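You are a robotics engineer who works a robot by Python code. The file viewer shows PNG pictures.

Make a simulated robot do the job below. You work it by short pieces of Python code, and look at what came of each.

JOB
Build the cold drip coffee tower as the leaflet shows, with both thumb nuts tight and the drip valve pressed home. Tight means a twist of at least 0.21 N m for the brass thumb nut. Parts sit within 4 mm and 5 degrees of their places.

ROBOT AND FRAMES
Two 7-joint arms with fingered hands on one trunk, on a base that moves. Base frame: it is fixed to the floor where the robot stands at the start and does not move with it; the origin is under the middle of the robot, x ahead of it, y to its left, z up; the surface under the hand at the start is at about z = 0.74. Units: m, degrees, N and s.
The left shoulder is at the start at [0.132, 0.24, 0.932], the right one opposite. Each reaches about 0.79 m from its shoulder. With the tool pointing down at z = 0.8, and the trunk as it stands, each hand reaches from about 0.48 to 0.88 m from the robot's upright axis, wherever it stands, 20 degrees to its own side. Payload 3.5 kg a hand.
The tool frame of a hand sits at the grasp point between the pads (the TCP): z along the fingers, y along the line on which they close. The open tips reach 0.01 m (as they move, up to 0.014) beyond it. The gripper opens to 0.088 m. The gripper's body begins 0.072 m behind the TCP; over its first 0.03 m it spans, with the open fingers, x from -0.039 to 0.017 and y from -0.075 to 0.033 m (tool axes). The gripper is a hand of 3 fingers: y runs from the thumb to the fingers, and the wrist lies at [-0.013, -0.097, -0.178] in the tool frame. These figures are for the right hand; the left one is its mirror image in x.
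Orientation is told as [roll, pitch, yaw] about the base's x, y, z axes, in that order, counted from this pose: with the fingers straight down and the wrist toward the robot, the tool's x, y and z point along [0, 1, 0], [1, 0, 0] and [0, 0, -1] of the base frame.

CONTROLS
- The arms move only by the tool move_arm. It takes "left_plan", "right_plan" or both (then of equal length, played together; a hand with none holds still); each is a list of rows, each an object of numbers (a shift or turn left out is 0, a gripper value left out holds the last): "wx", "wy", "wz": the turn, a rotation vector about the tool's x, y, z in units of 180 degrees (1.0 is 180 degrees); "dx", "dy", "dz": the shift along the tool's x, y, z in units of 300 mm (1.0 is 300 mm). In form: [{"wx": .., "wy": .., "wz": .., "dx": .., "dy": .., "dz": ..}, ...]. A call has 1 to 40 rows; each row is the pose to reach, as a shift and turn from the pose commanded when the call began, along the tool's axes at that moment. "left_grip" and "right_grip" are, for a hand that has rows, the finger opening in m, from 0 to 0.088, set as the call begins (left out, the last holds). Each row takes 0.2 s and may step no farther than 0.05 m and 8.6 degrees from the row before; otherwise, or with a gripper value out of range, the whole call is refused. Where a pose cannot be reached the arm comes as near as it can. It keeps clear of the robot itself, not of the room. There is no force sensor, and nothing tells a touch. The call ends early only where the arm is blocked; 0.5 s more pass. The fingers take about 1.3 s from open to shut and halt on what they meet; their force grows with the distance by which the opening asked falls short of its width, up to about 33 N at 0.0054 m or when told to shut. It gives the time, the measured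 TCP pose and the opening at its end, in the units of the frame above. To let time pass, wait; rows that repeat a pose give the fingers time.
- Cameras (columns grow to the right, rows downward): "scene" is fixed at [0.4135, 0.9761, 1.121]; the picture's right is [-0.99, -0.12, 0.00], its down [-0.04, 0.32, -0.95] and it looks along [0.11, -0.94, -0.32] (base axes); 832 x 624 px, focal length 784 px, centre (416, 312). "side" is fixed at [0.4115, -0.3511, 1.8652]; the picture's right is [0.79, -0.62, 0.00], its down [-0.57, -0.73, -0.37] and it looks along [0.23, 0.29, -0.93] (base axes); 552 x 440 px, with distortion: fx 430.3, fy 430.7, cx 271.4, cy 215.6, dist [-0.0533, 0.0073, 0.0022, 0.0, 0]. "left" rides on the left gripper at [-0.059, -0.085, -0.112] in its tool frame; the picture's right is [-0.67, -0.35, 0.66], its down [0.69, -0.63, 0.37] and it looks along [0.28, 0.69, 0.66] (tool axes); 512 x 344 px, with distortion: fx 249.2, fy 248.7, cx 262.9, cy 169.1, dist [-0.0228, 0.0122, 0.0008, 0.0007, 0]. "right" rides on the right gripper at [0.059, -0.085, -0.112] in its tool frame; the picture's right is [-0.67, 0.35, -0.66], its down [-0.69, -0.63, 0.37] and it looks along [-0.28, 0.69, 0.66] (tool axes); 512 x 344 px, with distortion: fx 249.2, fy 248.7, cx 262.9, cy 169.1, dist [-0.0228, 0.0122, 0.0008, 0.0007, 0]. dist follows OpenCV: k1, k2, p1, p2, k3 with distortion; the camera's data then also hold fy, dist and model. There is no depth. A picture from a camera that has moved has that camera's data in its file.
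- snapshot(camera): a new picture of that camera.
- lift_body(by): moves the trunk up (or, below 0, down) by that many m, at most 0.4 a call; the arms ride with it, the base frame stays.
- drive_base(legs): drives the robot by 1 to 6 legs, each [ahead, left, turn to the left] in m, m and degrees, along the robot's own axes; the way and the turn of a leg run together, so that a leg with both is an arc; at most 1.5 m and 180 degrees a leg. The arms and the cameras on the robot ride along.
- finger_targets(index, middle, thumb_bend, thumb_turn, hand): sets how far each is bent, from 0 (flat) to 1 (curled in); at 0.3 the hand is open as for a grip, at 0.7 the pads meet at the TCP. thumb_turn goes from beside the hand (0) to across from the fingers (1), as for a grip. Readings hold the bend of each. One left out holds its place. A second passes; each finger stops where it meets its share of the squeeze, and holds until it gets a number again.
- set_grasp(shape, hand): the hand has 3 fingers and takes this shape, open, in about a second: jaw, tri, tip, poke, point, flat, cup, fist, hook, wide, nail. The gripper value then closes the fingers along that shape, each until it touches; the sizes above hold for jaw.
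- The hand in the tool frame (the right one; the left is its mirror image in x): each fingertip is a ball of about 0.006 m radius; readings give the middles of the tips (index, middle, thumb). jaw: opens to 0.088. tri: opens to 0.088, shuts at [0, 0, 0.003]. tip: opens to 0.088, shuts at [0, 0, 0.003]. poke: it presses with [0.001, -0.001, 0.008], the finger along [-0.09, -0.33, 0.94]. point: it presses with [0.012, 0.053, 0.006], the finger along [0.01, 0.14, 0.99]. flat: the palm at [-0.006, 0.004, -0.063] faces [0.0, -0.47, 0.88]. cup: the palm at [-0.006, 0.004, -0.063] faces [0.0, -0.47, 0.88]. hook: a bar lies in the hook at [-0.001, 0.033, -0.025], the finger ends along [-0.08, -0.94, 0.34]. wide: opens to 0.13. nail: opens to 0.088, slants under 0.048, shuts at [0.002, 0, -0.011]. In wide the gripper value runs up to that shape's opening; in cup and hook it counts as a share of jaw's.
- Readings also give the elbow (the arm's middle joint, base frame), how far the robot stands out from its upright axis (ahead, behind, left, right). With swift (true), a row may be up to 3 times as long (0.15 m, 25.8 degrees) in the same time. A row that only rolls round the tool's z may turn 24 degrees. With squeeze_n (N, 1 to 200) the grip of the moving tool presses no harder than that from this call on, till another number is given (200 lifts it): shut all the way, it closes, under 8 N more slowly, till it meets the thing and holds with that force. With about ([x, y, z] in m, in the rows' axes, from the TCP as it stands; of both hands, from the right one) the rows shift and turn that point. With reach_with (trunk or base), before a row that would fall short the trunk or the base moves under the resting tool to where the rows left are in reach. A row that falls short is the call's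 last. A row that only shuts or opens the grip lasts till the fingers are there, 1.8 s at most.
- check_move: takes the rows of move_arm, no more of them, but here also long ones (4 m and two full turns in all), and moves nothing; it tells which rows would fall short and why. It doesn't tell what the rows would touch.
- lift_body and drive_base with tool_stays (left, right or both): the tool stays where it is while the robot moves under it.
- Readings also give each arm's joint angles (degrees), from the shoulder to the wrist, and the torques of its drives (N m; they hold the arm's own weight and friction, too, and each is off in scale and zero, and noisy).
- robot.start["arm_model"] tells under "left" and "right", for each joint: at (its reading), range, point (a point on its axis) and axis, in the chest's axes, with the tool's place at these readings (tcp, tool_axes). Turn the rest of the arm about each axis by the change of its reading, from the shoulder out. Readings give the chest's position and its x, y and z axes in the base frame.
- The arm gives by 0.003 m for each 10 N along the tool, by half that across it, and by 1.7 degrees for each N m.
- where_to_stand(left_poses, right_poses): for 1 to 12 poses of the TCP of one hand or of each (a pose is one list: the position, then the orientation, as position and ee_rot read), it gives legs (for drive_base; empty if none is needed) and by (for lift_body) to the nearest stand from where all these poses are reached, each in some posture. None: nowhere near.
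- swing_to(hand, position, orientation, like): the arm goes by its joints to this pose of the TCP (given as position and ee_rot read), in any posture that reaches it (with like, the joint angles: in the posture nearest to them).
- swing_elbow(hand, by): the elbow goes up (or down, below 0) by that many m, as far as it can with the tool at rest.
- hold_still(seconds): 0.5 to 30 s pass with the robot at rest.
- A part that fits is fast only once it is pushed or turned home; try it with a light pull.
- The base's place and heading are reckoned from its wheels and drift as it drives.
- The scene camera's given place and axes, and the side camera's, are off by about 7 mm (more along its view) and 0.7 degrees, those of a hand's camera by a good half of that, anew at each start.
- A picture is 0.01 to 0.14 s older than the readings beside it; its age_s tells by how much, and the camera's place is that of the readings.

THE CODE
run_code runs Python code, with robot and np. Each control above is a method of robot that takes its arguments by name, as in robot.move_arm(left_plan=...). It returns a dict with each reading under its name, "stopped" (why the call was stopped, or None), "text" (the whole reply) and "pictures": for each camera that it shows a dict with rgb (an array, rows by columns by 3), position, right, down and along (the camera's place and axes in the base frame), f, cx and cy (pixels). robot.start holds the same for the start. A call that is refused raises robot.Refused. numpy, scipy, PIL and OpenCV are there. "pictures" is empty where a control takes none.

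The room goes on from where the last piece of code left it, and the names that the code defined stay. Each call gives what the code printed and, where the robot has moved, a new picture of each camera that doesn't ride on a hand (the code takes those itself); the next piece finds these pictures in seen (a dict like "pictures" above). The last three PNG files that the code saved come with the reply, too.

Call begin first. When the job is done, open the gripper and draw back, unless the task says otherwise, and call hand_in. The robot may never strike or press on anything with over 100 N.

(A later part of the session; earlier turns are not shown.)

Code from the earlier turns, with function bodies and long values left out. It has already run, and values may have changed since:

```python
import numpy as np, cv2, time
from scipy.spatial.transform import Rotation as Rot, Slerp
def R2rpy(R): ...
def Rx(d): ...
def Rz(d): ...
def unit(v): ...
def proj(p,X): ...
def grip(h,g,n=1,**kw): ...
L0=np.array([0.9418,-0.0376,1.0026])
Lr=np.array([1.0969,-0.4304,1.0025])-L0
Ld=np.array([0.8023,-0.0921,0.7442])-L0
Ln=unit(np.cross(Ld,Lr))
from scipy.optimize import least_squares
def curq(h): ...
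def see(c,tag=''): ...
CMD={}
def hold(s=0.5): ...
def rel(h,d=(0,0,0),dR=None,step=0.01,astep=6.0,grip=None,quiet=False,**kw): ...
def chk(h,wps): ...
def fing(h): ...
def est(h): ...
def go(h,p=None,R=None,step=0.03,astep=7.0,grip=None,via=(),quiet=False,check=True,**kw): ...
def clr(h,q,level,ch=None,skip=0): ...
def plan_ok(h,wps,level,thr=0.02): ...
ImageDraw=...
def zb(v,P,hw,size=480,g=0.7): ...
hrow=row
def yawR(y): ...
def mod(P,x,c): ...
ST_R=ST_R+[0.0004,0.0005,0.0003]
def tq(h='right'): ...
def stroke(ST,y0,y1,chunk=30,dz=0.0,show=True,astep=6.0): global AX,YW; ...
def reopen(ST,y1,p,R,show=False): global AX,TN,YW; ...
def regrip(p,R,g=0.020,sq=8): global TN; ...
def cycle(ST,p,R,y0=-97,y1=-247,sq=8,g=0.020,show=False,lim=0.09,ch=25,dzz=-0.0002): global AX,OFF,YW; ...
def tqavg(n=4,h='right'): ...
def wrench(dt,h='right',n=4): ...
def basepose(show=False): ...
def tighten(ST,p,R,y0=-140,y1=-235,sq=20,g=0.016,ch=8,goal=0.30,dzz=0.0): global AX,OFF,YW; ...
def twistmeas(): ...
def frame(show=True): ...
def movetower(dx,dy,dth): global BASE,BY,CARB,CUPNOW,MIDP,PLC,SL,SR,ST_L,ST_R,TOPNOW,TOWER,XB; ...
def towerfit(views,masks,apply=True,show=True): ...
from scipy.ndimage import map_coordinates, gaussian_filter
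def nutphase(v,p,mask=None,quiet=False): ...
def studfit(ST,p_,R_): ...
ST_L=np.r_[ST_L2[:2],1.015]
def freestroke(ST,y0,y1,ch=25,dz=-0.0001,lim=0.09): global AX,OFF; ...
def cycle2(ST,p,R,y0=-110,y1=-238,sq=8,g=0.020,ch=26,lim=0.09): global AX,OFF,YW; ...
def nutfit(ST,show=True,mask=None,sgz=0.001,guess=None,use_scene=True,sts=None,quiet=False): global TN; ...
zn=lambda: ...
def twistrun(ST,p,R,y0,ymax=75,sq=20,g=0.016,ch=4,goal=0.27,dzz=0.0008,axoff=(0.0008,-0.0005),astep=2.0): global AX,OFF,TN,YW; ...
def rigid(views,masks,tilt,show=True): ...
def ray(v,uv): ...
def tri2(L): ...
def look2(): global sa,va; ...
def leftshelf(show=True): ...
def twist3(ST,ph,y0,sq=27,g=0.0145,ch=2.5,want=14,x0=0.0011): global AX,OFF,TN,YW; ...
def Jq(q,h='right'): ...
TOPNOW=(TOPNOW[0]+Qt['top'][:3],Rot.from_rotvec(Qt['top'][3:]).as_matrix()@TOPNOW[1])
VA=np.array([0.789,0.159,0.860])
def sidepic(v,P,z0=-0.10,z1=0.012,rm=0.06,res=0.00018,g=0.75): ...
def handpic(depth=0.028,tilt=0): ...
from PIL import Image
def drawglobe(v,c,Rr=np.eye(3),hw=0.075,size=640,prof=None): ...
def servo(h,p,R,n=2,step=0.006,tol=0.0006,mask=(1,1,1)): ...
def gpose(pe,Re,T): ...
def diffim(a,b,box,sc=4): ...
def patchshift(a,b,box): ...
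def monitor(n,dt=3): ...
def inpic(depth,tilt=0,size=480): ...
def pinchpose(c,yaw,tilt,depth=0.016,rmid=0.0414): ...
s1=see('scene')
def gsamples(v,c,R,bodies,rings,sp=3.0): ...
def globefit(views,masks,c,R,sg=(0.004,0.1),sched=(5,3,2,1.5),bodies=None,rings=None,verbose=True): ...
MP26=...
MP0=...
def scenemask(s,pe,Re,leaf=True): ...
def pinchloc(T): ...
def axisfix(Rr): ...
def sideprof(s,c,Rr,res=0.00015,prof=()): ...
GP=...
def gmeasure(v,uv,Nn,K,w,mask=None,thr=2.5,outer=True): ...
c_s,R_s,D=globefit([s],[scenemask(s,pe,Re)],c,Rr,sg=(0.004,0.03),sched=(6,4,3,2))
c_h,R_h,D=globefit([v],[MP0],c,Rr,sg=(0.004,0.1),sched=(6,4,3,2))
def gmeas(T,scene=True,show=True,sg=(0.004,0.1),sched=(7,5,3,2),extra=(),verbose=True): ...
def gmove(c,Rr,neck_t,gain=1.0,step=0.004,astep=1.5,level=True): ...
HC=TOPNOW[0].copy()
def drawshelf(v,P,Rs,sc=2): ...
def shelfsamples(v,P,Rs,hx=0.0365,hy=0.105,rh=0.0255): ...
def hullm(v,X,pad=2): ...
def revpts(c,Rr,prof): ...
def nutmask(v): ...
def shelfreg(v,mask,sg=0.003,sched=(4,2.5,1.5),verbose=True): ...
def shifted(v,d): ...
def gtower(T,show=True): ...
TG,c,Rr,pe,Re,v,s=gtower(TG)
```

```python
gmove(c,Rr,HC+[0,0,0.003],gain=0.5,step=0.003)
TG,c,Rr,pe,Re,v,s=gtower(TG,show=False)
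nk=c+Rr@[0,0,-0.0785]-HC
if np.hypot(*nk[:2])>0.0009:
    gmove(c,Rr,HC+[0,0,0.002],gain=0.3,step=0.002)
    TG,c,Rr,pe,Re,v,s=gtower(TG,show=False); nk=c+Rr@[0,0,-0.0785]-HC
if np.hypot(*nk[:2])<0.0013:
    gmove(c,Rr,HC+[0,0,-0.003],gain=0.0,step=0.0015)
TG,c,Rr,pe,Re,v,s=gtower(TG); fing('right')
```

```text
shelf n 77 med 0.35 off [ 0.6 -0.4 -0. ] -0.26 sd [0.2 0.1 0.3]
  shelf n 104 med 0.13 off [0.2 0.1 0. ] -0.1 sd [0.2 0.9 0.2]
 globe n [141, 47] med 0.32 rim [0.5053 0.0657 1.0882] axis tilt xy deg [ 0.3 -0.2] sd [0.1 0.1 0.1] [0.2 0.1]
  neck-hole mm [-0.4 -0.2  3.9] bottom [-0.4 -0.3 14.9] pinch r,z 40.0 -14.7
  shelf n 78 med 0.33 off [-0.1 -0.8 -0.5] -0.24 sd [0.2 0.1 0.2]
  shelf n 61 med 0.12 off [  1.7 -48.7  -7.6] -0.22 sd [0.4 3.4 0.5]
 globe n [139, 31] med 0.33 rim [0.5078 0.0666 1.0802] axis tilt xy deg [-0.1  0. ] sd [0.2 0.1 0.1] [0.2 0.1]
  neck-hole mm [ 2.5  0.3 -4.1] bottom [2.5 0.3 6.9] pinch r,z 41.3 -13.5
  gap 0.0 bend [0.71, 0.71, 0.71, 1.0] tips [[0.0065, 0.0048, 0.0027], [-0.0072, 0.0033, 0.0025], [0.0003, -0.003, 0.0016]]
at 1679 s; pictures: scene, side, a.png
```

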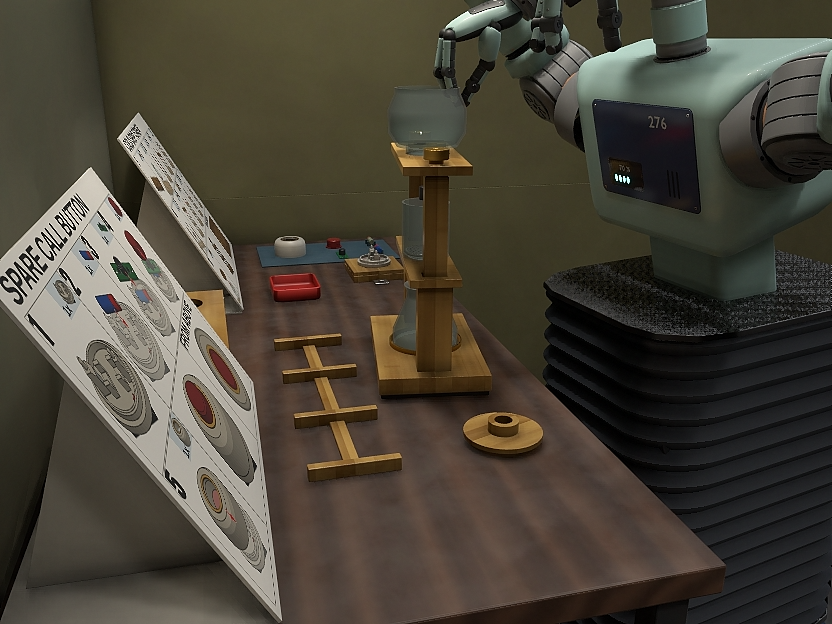

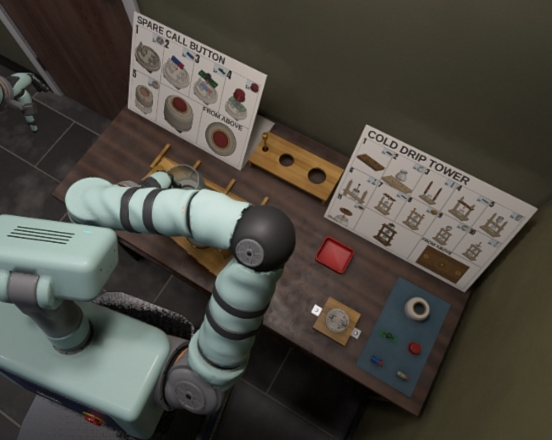

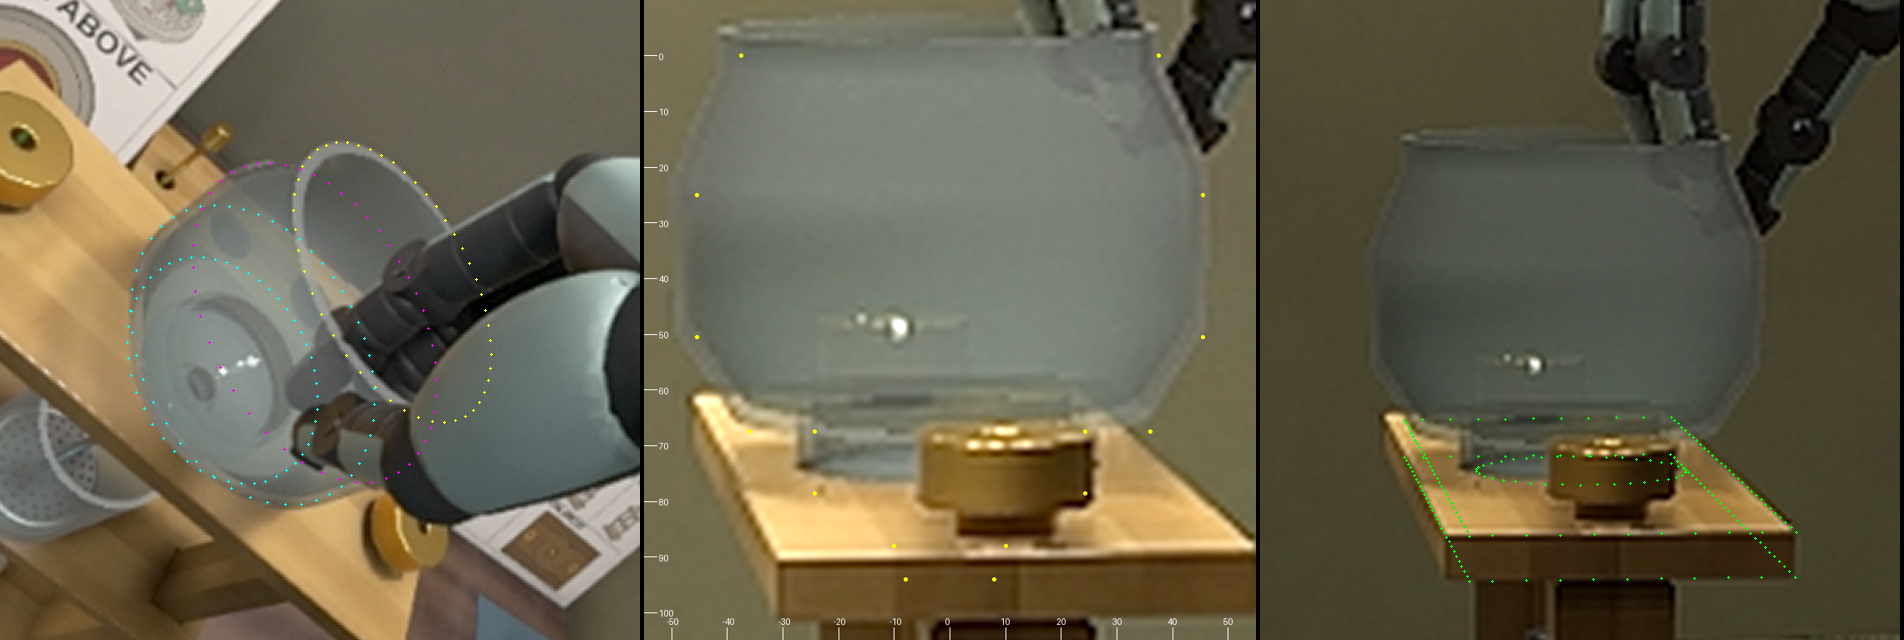

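```python
S_REF=see('scene')
def gtower(T,show=True):
    pe,Re,v=est('right'); s=see('scene'); c,Rr=gpose(pe,Re,T)
    c,Rr,D=globefit([v],[MP0],c,Rr,sched=(7,5,3,2),verbose=False)
    gm=lambda w: hullm(w,revpts(c,Rr,GP[:4]),2)|hullm(w,revpts(c,Rr,GP[4:]),2)
    dv=shelfreg(v,MP0|gm(v)); ds=np.array([0.0002,0.0001,0])
    print('  tower shift px',patchshift(s_t0,s,(404,163,476,182)))
    v2,s2=shifted(v,dv),shifted(s,ds)
    ms=scenemask(s2,pe-dv,Re)|hullm(s2,TOPNOW[0]+np.array([(a*0.0365,b*0.105,z) for a in(-1,1) for b in(-1,1) for z in(0,-0.01)])@TOPNOW[1].T,1)|nutmask(s2)
    c,Rr,D=globefit([v2,s2],[MP0,ms],c-dv,Rr,sched=(4,3,2))
    T=(Re.T@(c+dv-pe),Re.T@Rr); nk=c+Rr@[0,0,-0.0785]; pl_=pinchloc(T)
    print('  neck-hole mm',np.round((nk-TOPNOW[0])*1e3,1),'bottom',np.round((c+Rr@[0,0,-0.0675]-TOPNOW[0])*1e3,1),'pinch r,z',round(np.hypot(*pl_[:2]),1),pl_[2])
    if show: hrow([drawglobe(v2,c,Rr,hw=0.08),sideprof(s2,c,Rr,prof=GP).resize((612,640)),drawshelf(s2,*TOPNOW,sc=5).crop((1830,300,2470,940))],'a.png')
    return T,c,Rr,pe,Re,v2,s2
s_t0=s1
TG,c,Rr,pe,Re,v,s=gtower(TG,show=False)
nk=c+Rr@[0,0,-0.0785]-HC
if nk[2]<-0.001 and np.hypot(*nk[:2])<0.002:
    gmove(c,Rr,HC+[nk[0]/2,nk[1]/2,-0.0098],gain=0.0,step=0.0015)
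TG,c,Rr,pe,Re,v,s=gtower(TG); fing('right')
```

```text
shelf n 78 med 0.3 off [-0.1 -0.8 -0.4] -0.24 sd [0.2 0.1 0.2]
  tower shift px [-0.03 -0.03]
 globe n [140, 44] med 0.3 rim [0.5065 0.0664 1.0809] axis tilt xy deg [ 0.2 -0. ] sd [0.1 0.1 0.1] [0.2 0.1]
  neck-hole mm [ 0.9  0.2 -3.4] bottom [0.9 0.2 7.6] pinch r,z 39.9 -14.4
  shelf n 72 med 0.27 off [-0.2 -0.8  0.6] -0.31 sd [0.2 0.1 0.2]
  tower shift px [ 0.02 -0.03]
 globe n [141, 41] med 0.35 rim [0.5057 0.0666 1.0746] axis tilt xy deg [0.3 0.7] sd [0.1 0.1 0.1] [0.2 0.1]
  neck-hole mm [-0.1 -0.6 -9.7] bottom [-0.1 -0.4  1.3] pinch r,z 40.2 -14.6
  gap 0.0 bend [0.71, 0.71, 0.71, 1.0] tips [[0.0065, 0.0048, 0.0027], [-0.0072, 0.0033, 0.0025], [0.0003, -0.003, 0.0016]]
at 1681 s; pictures: scene, side, a.png
```

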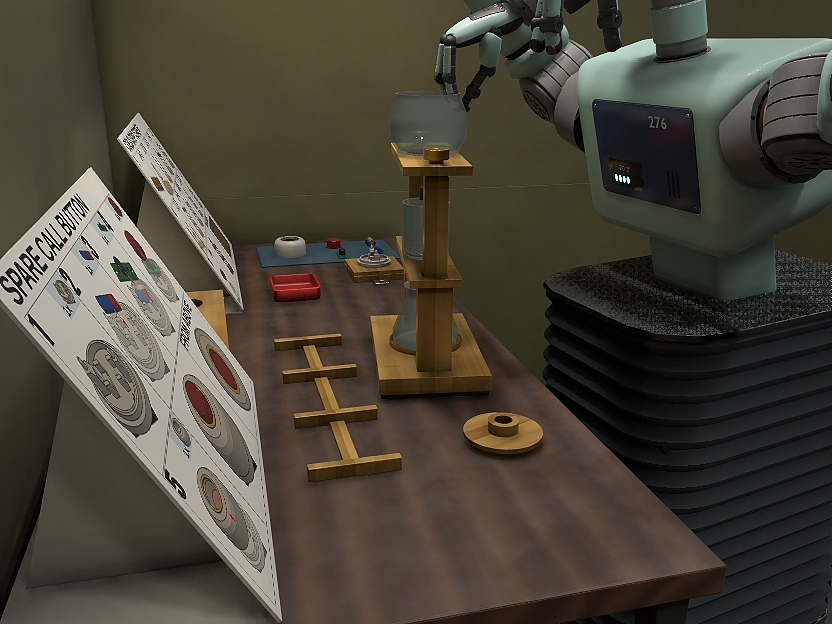

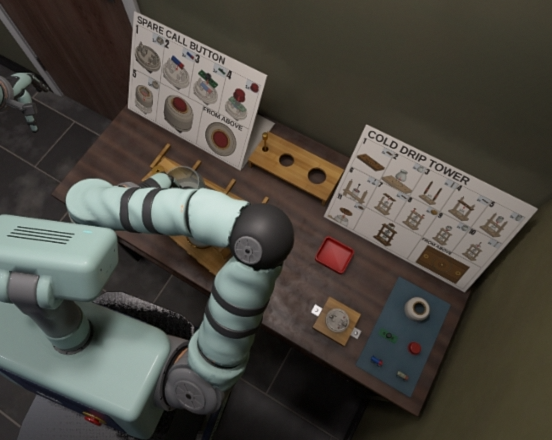

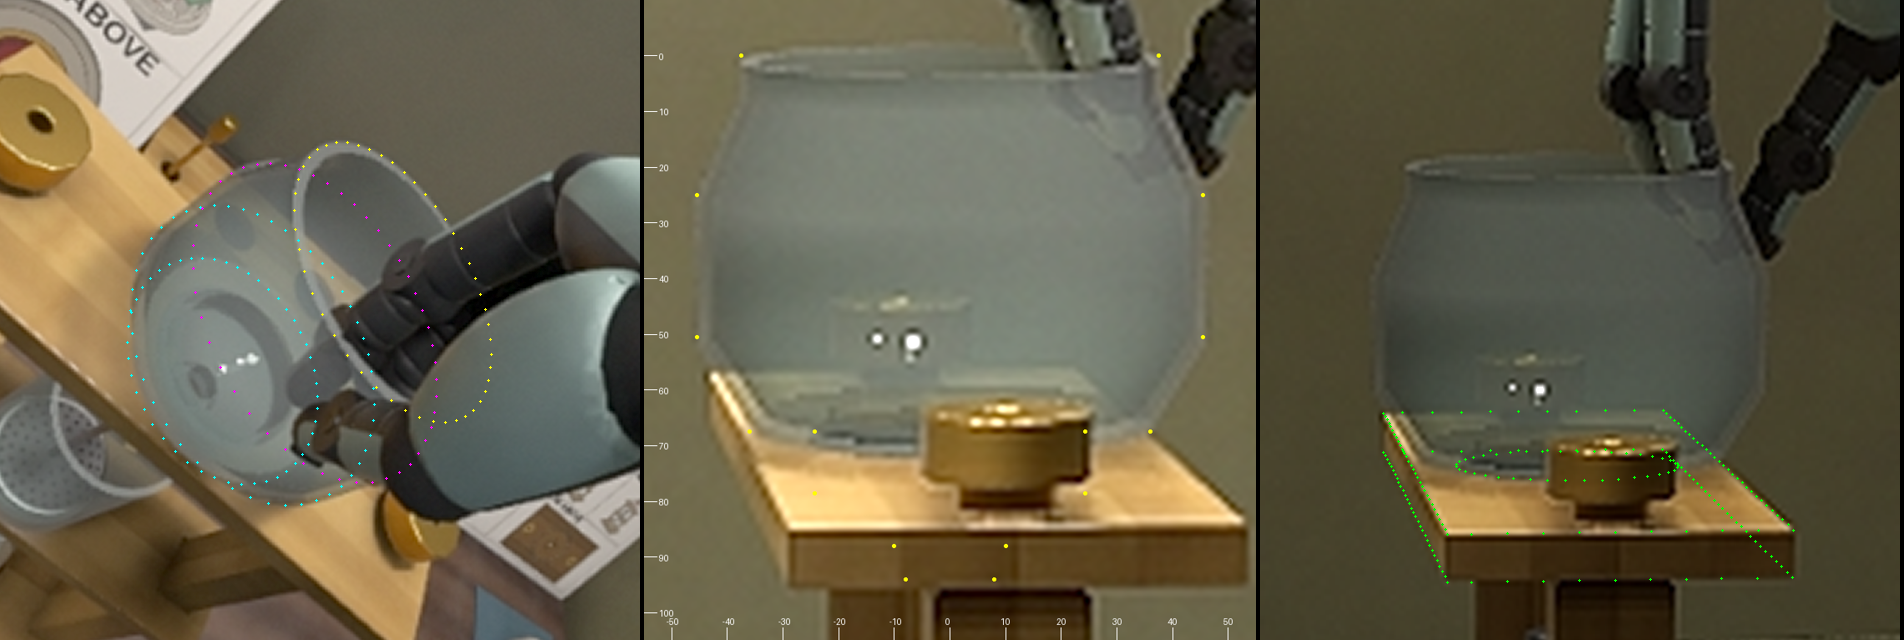

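```python
rel('right',(0,0,-0.001),step=0.001); hold(0.5)
grip('right',0.008,n=4,squeeze_n=8); hold(0.5); fing('right')
grip('right',0.022,n=3); hold(0.5); fing('right')
pe,Re,v=est('right'); s=see('scene'); print('tower shift',patchshift(s_t0,s,(404,163,476,182)))
a_=drawshelf(s,*TOPNOW,sc=5).crop((1830,300,2470,940))
rel('right',(0.003,0.0005,0.012),step=0.004); rel('right',(0,0,0.03),step=0.008); hold(0.5)
pe,Re,v=est('right'); s=see('scene'); print('tower shift',patchshift(s_t0,s,(404,163,476,182)))
c0_=HC+[0,0,0.0675]
dv=shelfreg(v,MP26|hullm(v,revpts(c0_,np.eye(3),GP[:4]),2))
v2,s2=shifted(v,dv),shifted(s,np.array([0.0002,0.0001,0]))
ms=hullm(s2,TOPNOW[0]+np.array([(a*0.0365,b*0.105,z) for a in(-1,1) for b in(-1,1) for z in(0,-0.01)])@TOPNOW[1].T,1)|nutmask(s2)
c,Rr,D=globefit([v2,s2],[MP26,ms],c0_,np.eye(3),sched=(4,3,2)); print('globe vs seat mm',(c-c0_)*1e3)
GLOBE=(c,Rr)
hrow([a_,drawglobe(v2,c,Rr,hw=0.08),sideprof(s2,c,Rr,prof=GP).resize((612,640))],'a.png')
```

```text
off by [-1.1 -3.5  3. ] [-0.18  0.1   0.24]
  gap 0.0072 bend [0.67, 0.67, 0.67, 1.0] tips [[0.007, 0.0086, 0.0026], [-0.0073, 0.0094, 0.0029], [0.0003, -0.0098, 0.0033]]
  gap 0.0217 bend [0.6, 0.6, 0.61, 1.0] tips [[0.0071, 0.0176, 0.0037], [-0.0074, 0.0175, 0.0026], [-0.0005, -0.0163, 0.0036]]
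tower shift [-0.01 -0.03]
  off by [-2.4 -3.4  2.4] [-0.16  0.    0.24]
tower shift [ 0.02 -0.03]
  shelf n 68 med 0.26 off [-0.3 -0.4 -0.4] -0.18 sd [0.2 0.1 0.3]
 globe n [160, 58] med 0.35 rim [0.5062 0.0647 1.0725] axis tilt xy deg [-0.  -0.7] sd [0.1 0.1 0.1] [0.1 0.1]
globe vs seat mm [ 0.814  -1.5153 -0.8011]
at 1688 s; pictures: scene, side, a.png
```

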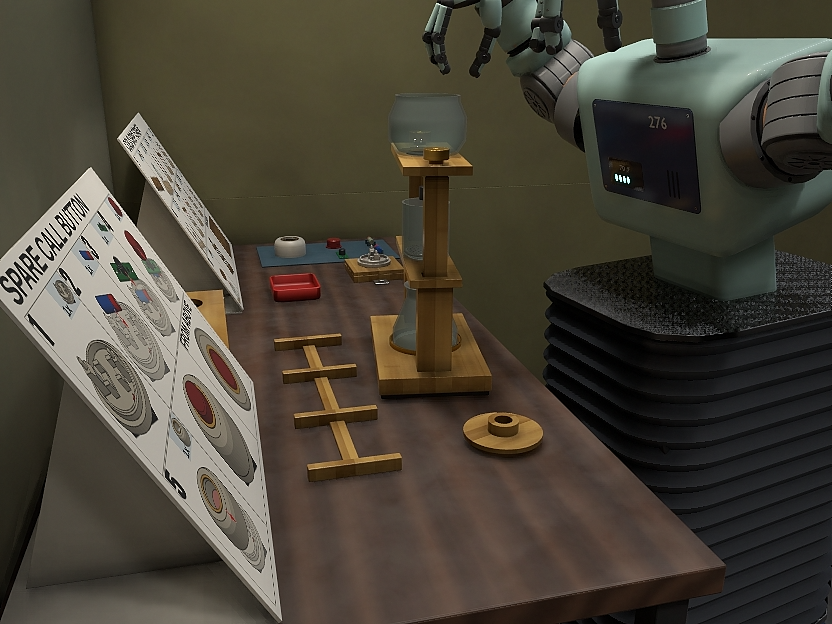

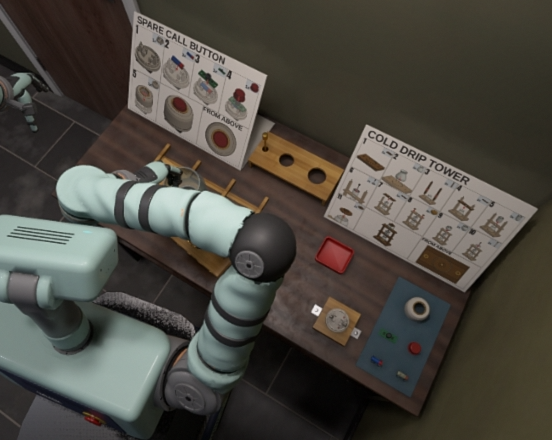

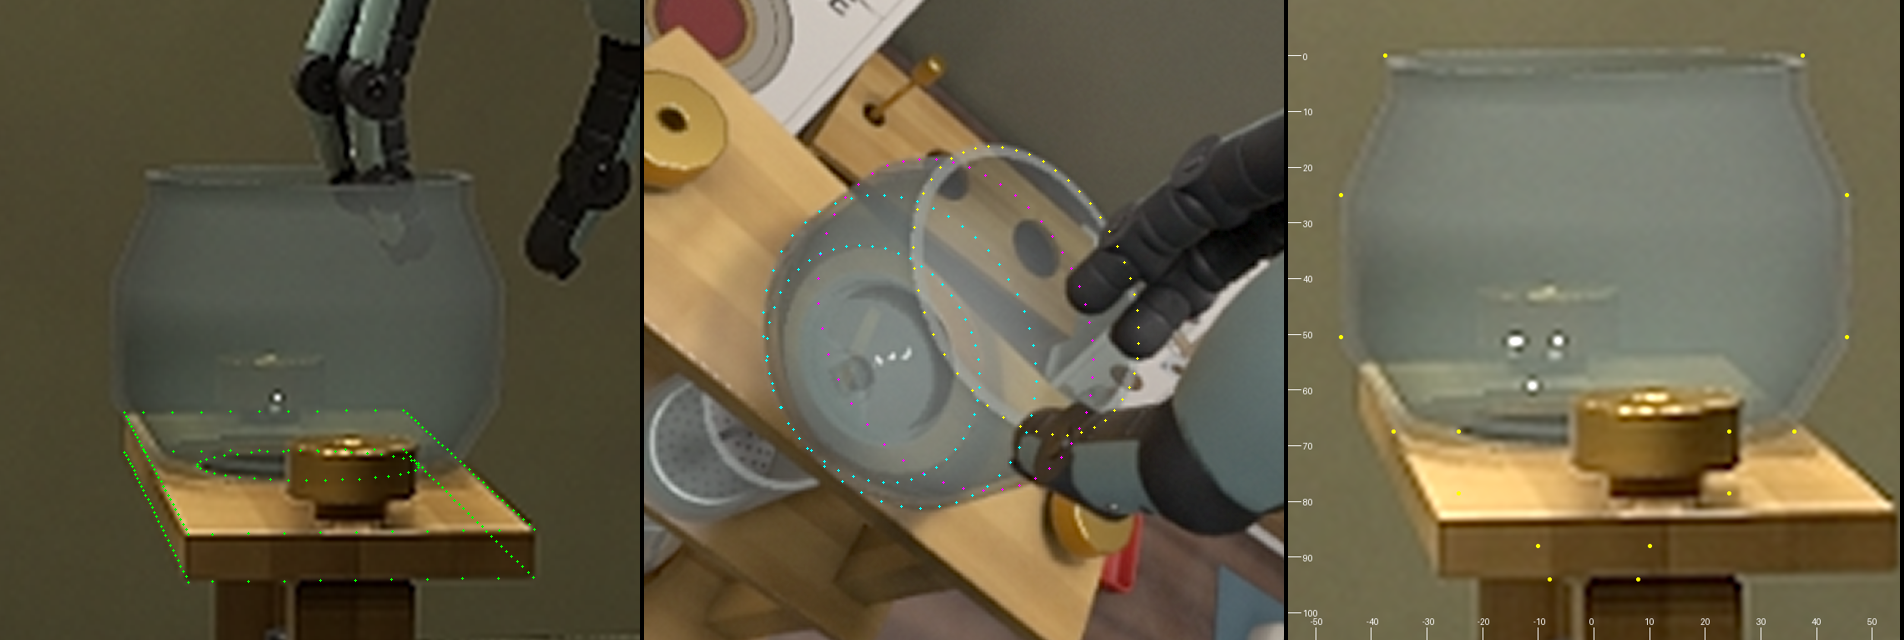

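```python
rel('right',(0,0,0.03),step=0.015)
grip('right',0.036,n=2)
wps=[(np.array([0.66,0.0,1.15]),yawR(5)),(np.array([0.76,-0.10,1.02]),yawR(0)),(np.array([0.80,-0.14,0.97]),yawR(0))]
print(chk('right',wps).split('\n')[0]); plan_ok('right',wps,3)
print(L0,Lr,Ld,Ln)
```

```text
off by [-2.2 -3.6  3.1] [-0.18  0.1   0.34]
every row is in reach
  planned clearance tower/leaflets [0.03  0.074] [ 126.   91. -106.  109. -131.   85. -126.]
[ 0.9418 -0.0376  1.0026] [ 0.1551 -0.3928 -0.0001] [-0.1395 -0.0545 -0.2584] [-0.8047 -0.3179  0.5015]
at 1690 s; pictures: scene, side
```

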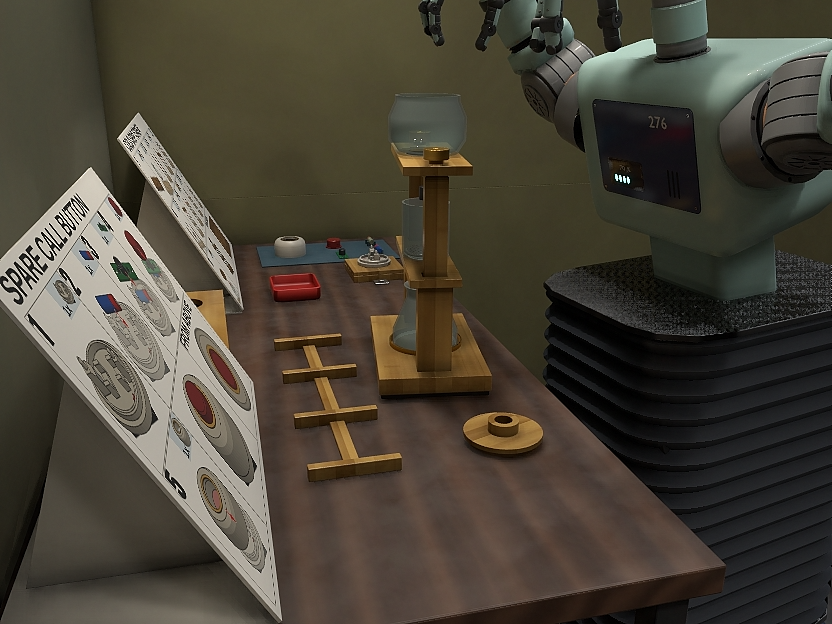

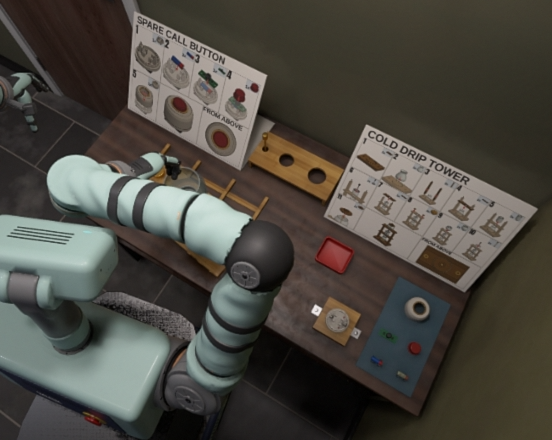

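```python
pe,Re,v=est('right')
def lookat(T,yaw,d,uv=(230,130),h='right',tilt=0):
    dirw=np.array(ray(v,uv)); dirw=dirw[1] if dirw.ndim==2 else dirw
    dt_=Re.T@unit(dirw); cp=Re.T@(np.array(v['position'])-pe); R=yawR(yaw)@Rx(tilt)
    return T-d*(R@dt_)-R@cp,R
def leafpic(v,a0,a1,b0,b1,W=900):
    H=int(W*(b1-b0)*np.linalg.norm(Ld)/((a1-a0)*np.linalg.norm(Lr)))
    A,B_=np.meshgrid(np.linspace(a0,a1,W),np.linspace(b0,b1,H)); X=L0+A.ravel()[:,None]*Lr+B_.ravel()[:,None]*Ld; uv=proj(v,X)
    img=np.stack([map_coordinates(v['rgb'][...,k].astype(float),[uv[:,1],uv[:,0]],order=3).reshape(H,W) for k in range(3)],-1)
    return Image.fromarray(np.clip(img*1.25,0,255).astype(np.uint8))
pA,RA=lookat(L0+0.25*Lr+0.83*Ld,0,0.22); pB,RB=lookat(L0+0.8*Lr+0.55*Ld,0,0.22)
print(pA,pB)
wps=[(np.array([0.66,0.0,1.15]),yawR(5)),(np.array([0.76,-0.10,1.02]),yawR(0)),(pA,RA),(pB,RB)]
print(chk('right',wps).split('\n')[0]); ok=plan_ok('right',wps,3)
if ok:
    go('right',pA,RA,via=wps[:2]); hold(0.5); vA=est('right')[2]
    go('right',pB,RB); hold(0.5); vB=est('right')[2]
    leafpic(vA,0,0.6,0.62,1.0,1300).save('a.png'); leafpic(vB,0.58,1.0,0.36,0.72,1200).save('b.png')
```

```text
[ 0.7919 -0.2205  0.8254] [ 0.9163 -0.4213  0.8977]
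every row is in reach
  planned clearance tower/leaflets [0.03  0.034] [ 110.  106. -115.   73.  -93.   47. -169.]
  off by [-2.8 -3.7 -1.2] [0.4  0.2  0.37]
at 1699 s; pictures: scene, side, a.png, b.png
```

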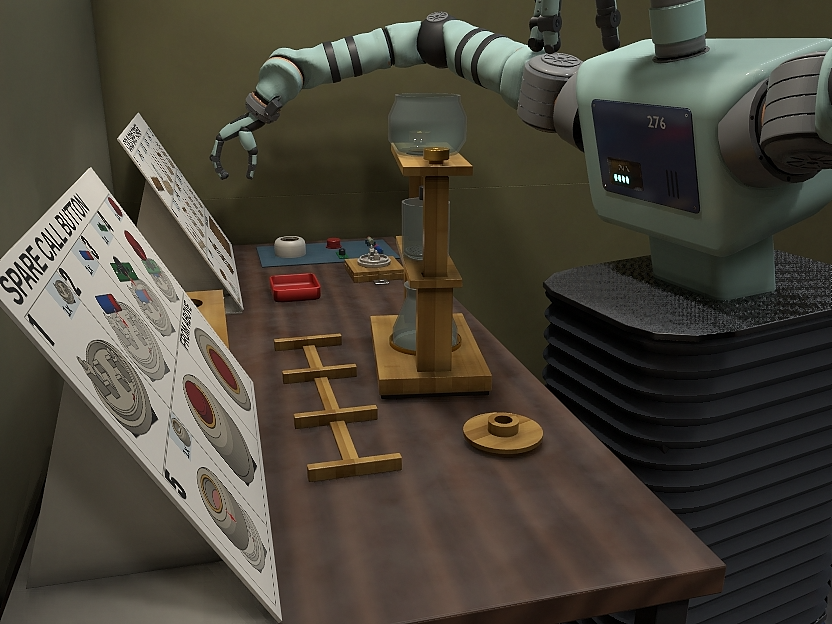

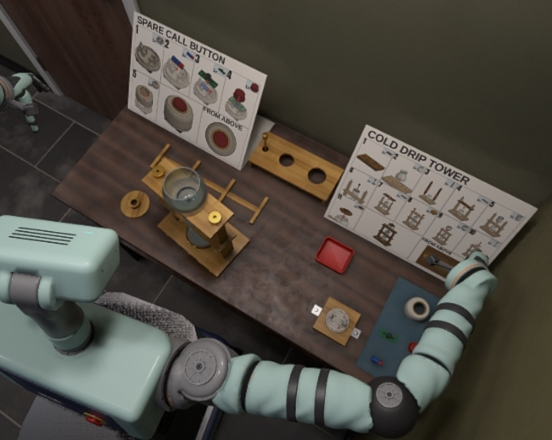

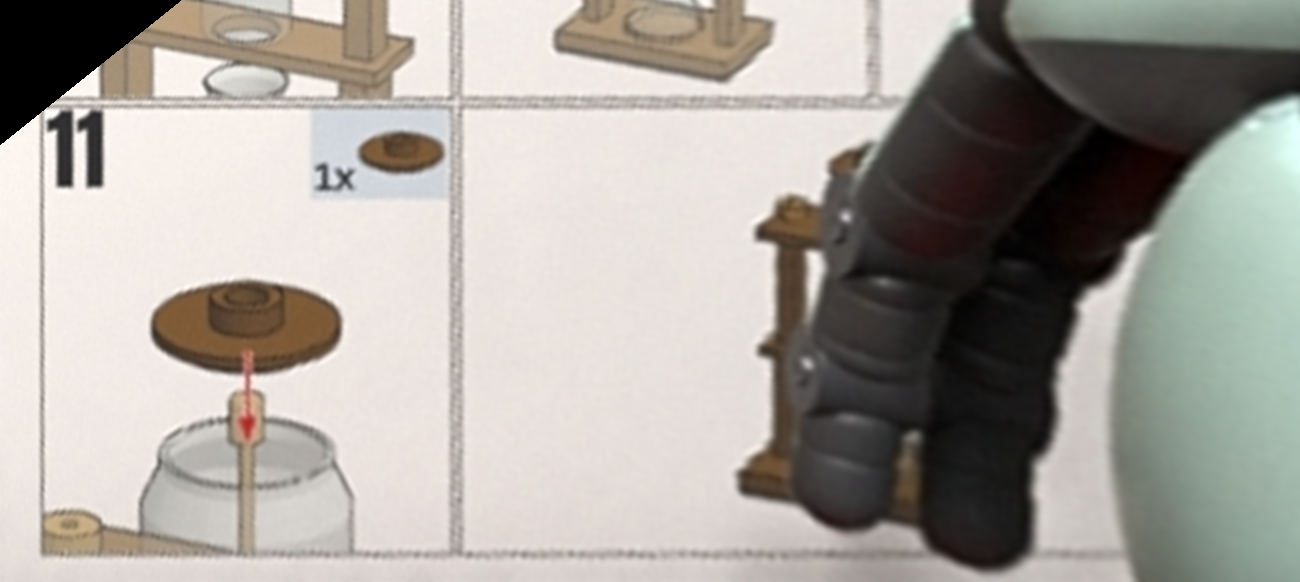

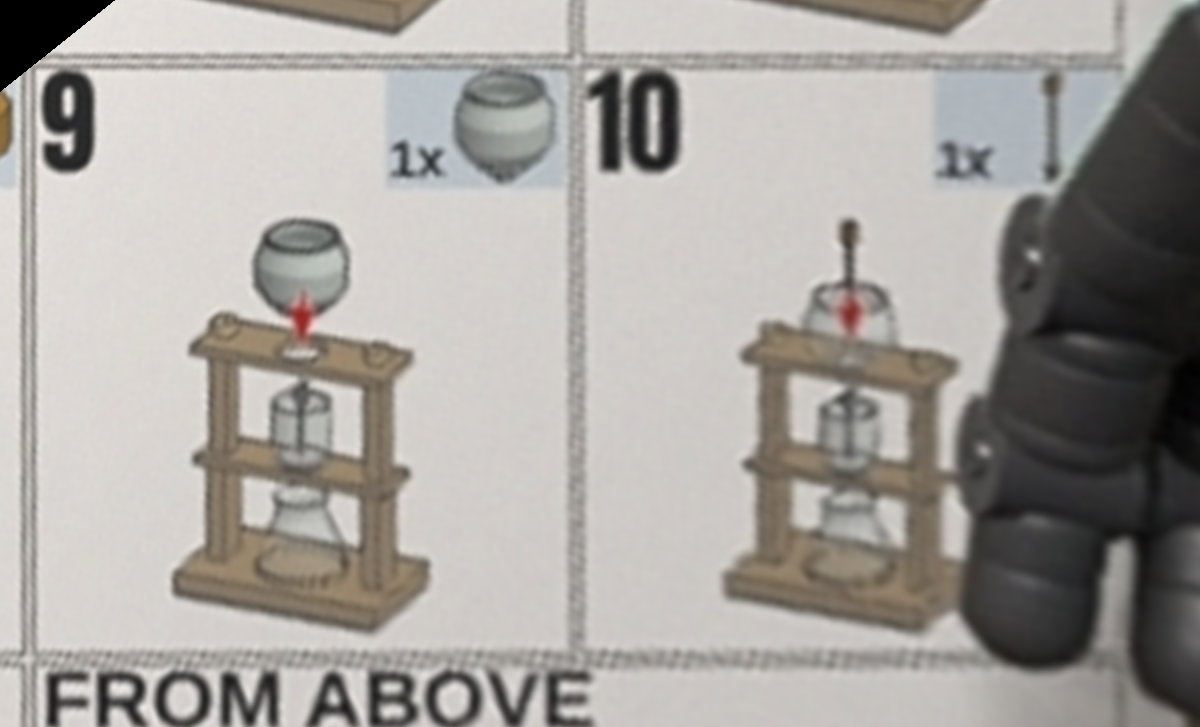

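```python
pe,Re,v=est('right')
pA,RA=lookat(L0+0.43*Lr+0.80*Ld,0,0.22,uv=(200,130))
wps=[(np.array([0.84,-0.34,0.88]),RA),(pA,RA)]
print(pA); print(chk('right',wps).split('\n')[0])
if plan_ok('right',wps,3):
    go('right',pA,RA,via=wps[:1]); hold(0.5); vA=est('right')[2]
    leafpic(vA,0.25,0.6,0.66,1.0,1000).save('a.png')
Rv=yawR(5)
V1=(np.array([0.76,0.02,0.90]),yawR(15)); V2=(np.array([0.745,0.125,0.90]),Rv); V3=(VA+[0,0,0.035],Rv)
wps=[(np.array([0.78,-0.15,0.92]),yawR(5)),V1,V2,V3,(VA+[0,0,-0.008],Rv)]
print(chk('right',wps).split('\n')[0]); plan_ok('right',wps[:3],3); plan_ok('right',wps,3)
```

```text
[ 0.8363 -0.3072  0.8465]
every row is in reach
  planned clearance tower/leaflets [0.222 0.036] [ 101.  108. -106.  105. -130.   53. -126.]
every row is in reach
  planned clearance tower/leaflets [0.05  0.042] [ 114.   44.  -93.   81. -139.   92. -114.]
  planned clearance tower/leaflets [0.045 0.016] [ 107.   33.  -92.   59. -137.   84. -120.]
at 1701 s; pictures: scene, side, a.png
```

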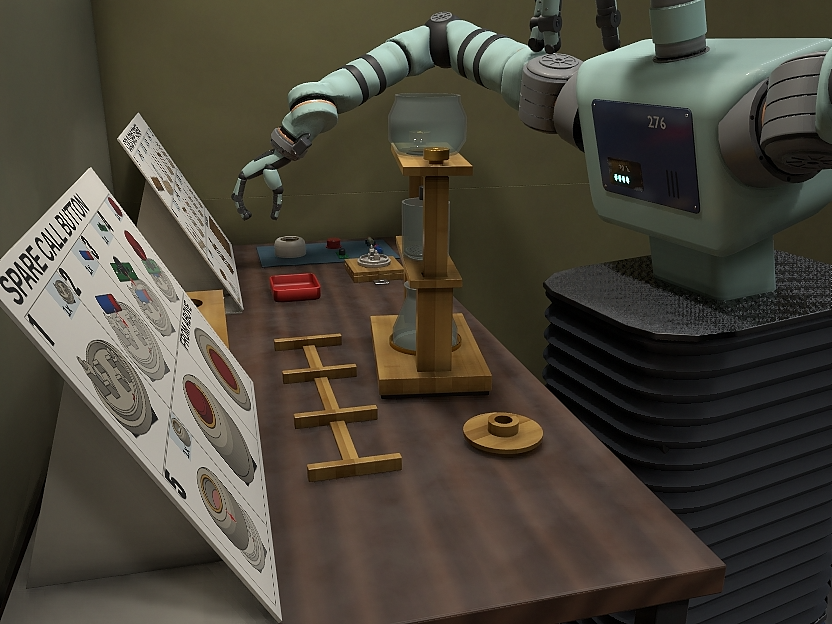

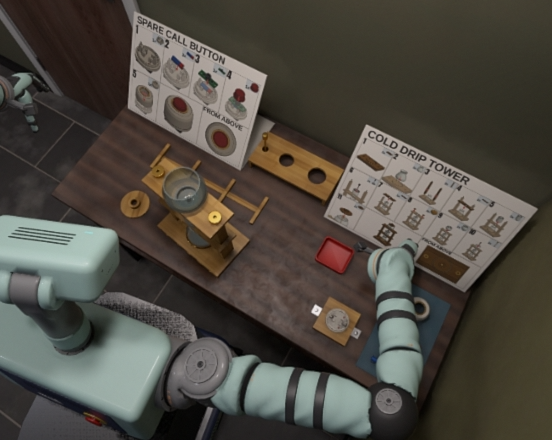

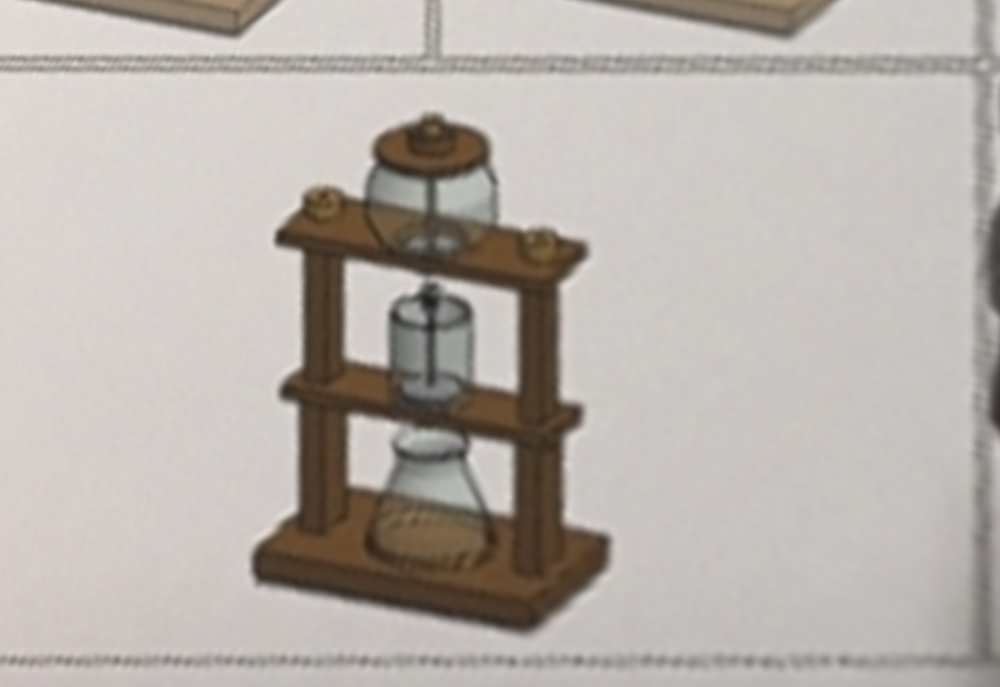

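```python
go('right',*V1,via=wps[:1]); hold(0.5); w1=est('right')[2]; print(curq('right'),clr('right',curq('right'),3))
go('right',np.array([0.755,0.075,0.90]),yawR(8)); hold(0.5); w2=est('right')[2]; print(curq('right'),clr('right',curq('right'),3))
plan_ok('right',[V2,V3,(VA+[0,0,-0.008],Rv)],3)
hrow([zb(w1,VA+[0,0,-0.04],0.07,size=640),zb(w2,VA+[0,0,-0.04],0.07,size=640)],'a.png')
Image.fromarray(w2['rgb']).resize((1024,688),Image.LANCZOS).save('b.png')
```

```text
off by [-2.1 -3.7  0.7] [ 0.44 -0.09  0.07]
[ 111.1   68.1  -93.9  104.5 -138.4   81.7 -117.5] (np.float64(0.06828716413335566), np.float64(0.10376855655681297))
[ 113.3   55.7  -94.5   93.7 -138.4   88.3 -113.6] (np.float64(0.057781914039800014), np.float64(0.10185811793609102))
  planned clearance tower/leaflets [0.046 0.016] [ 108.   33.  -94.   59. -136.   82. -119.]
at 1707 s; pictures: scene, side, a.png, b.png
```

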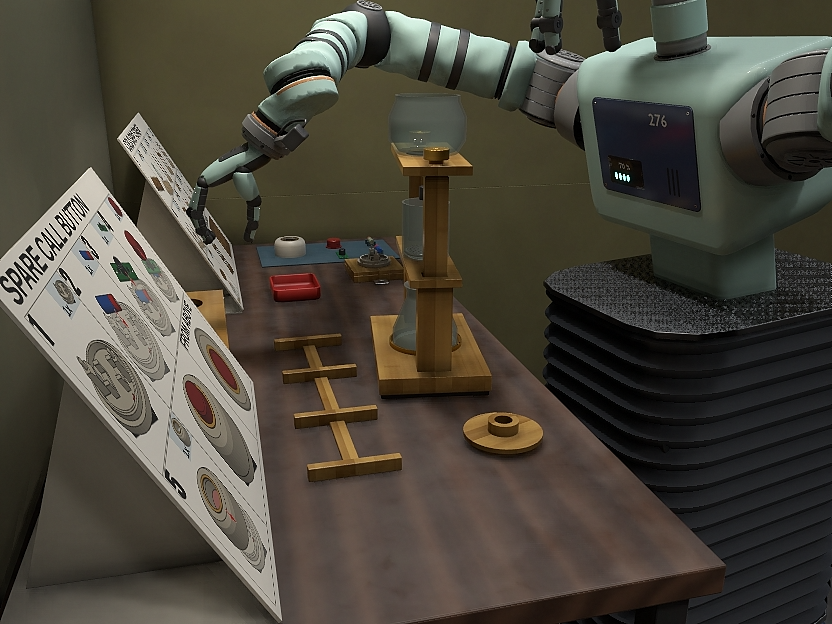

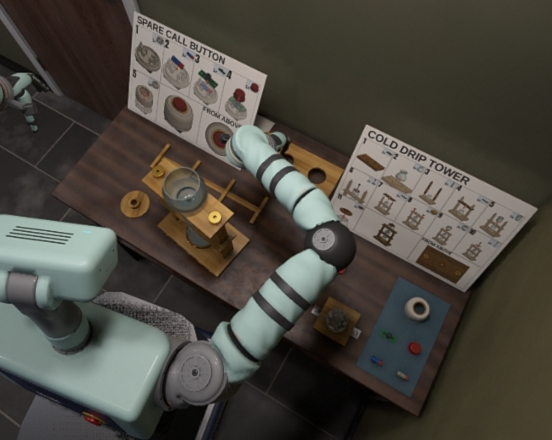

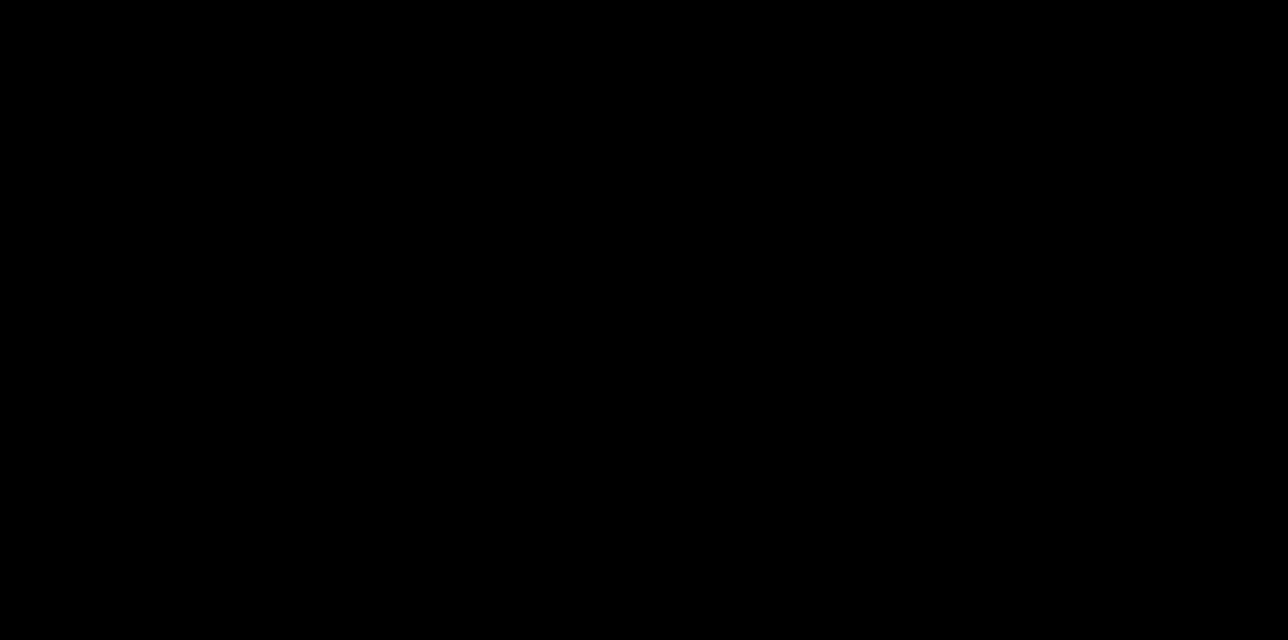

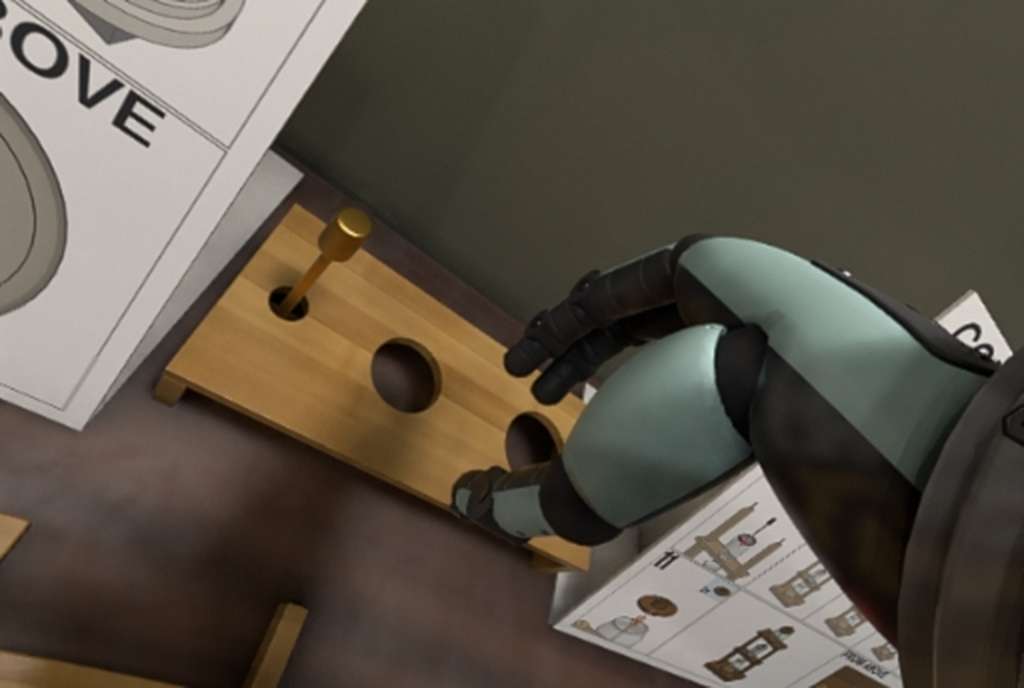

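```python
def drawrev(v,c,Rr,bodies,cz=-0.03,hw=0.06,size=640,g=0.75,extra=None):
    uv=proj(v,np.array([c+Rr@np.array([0,0,cz])]))[0]
    px=hw*v['f']/np.linalg.norm(np.array(v['position'])-c-Rr@np.array([0,0,cz])); x0,y0=uv[0]-px,uv[1]-px; s_=size/(2*px)
    im=Image.fromarray(v['rgb']).transform((size,size),Image.AFFINE,(1/s_,0,x0+0.5,0,1/s_,y0+0.5),Image.BICUBIC)
    im=Image.fromarray((255*(np.array(im)/255.)**g).astype(np.uint8)); d=ImageDraw.Draw(im)
    if bodies:
        L,Nn,K=gsamples(v,c,Rr,bodies,[],sp=12/s_)
        for q in proj(v,c+L@Rr.T):
            x,y=(q[0]-x0)*s_,(q[1]-y0)*s_; d.ellipse([x-1,y-1,x+1,y+1],fill=(0,255,255))
    if extra is not None:
        for q in proj(v,extra):
            x,y=(q[0]-x0)*s_,(q[1]-y0)*s_; d.ellipse([x-1,y-1,x+1,y+1],fill=(255,0,255))
    return im
def revfit(views,masks,c,R,bodies,sg=(0.004,0.05),sched=(5,3,2),rings=(),cz=-0.01,verbose=True,sp=2.0,kind=3,thr=2.5):
    c0,R0_=c.copy(),R.copy(); x=np.zeros(5)
    def P_(x): 
        Rr=Rot.from_rotvec([x[3],x[4],0]).as_matrix()@R0_
        return c0+x[:3]+(R0_-Rr)@np.array([0,0,cz]),Rr
    for w in sched:
        c,R=P_(x); D=[]
        for v,m in zip(views,masks):
            L,Nn,K=gsamples(v,c,R,bodies,rings if v['rgb'].shape[0]==344 else [],sp=sp); K=np.where(K==0,kind,K)
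            uv=proj(v,c+L@R.T); o=gmeasure(v,uv,Nn,K,w,m,thr=thr); ok=~np.isnan(o)
            D.append((v,L[ok],Nn[ok],uv[ok]+o[ok,None]*Nn[ok]))
        def f(x):
            c,R=P_(x); r_=np.concatenate([((proj(v,c+L@R.T)-q)*Nn).sum(1)/0.4 for v,L,Nn,q in D if len(L)]); k=max(1,w/1.5)
            return np.r_[np.sign(r_)*k*np.sqrt(np.log1p((r_/k)**2)),x[:3]/sg[0],x[3:]/sg[1]]
        rs=least_squares(f,x,x_scale=[1e-3]*3+[1e-2]*2); x=rs.x
    c,R=P_(x); sd=np.sqrt(np.diag(np.linalg.inv(rs.jac.T@rs.jac)))
    if verbose: print(' rev n',[len(d[1]) for d in D],'med',round(np.median(np.abs(rs.fun))*0.4,2),'at',np.round(c,4),'tilt',np.round(np.degrees(R[:2,2]),1),'sd',np.round(sd[:3]*1e3,1),np.round(np.degrees(sd[3:]),1))
    return c,R,D
VB=lambda r=0.007,h=0.018,rr=0.0025,ln=0.072:[[(r-0.001,0),(r,-0.001),(r,-h+0.001),(r-0.001,-h)],[(rr,-h),(rr,-ln)]]
cv_,Rv_,D=revfit([w1,w2],[None,None],VA,np.eye(3),VB())
hrow([drawrev(x,cv_,Rv_,VB(),cz=-0.035,hw=0.045) for x in (w1,w2)],'a.png')
```

```text
rev n [70, 68] med 0.37 at [0.7923 0.1607 0.8548] tilt [-0.1  0. ] sd [0.2 0.1 0.3] [0.2 0.3]
at 1707 s; pictures: a.png
```

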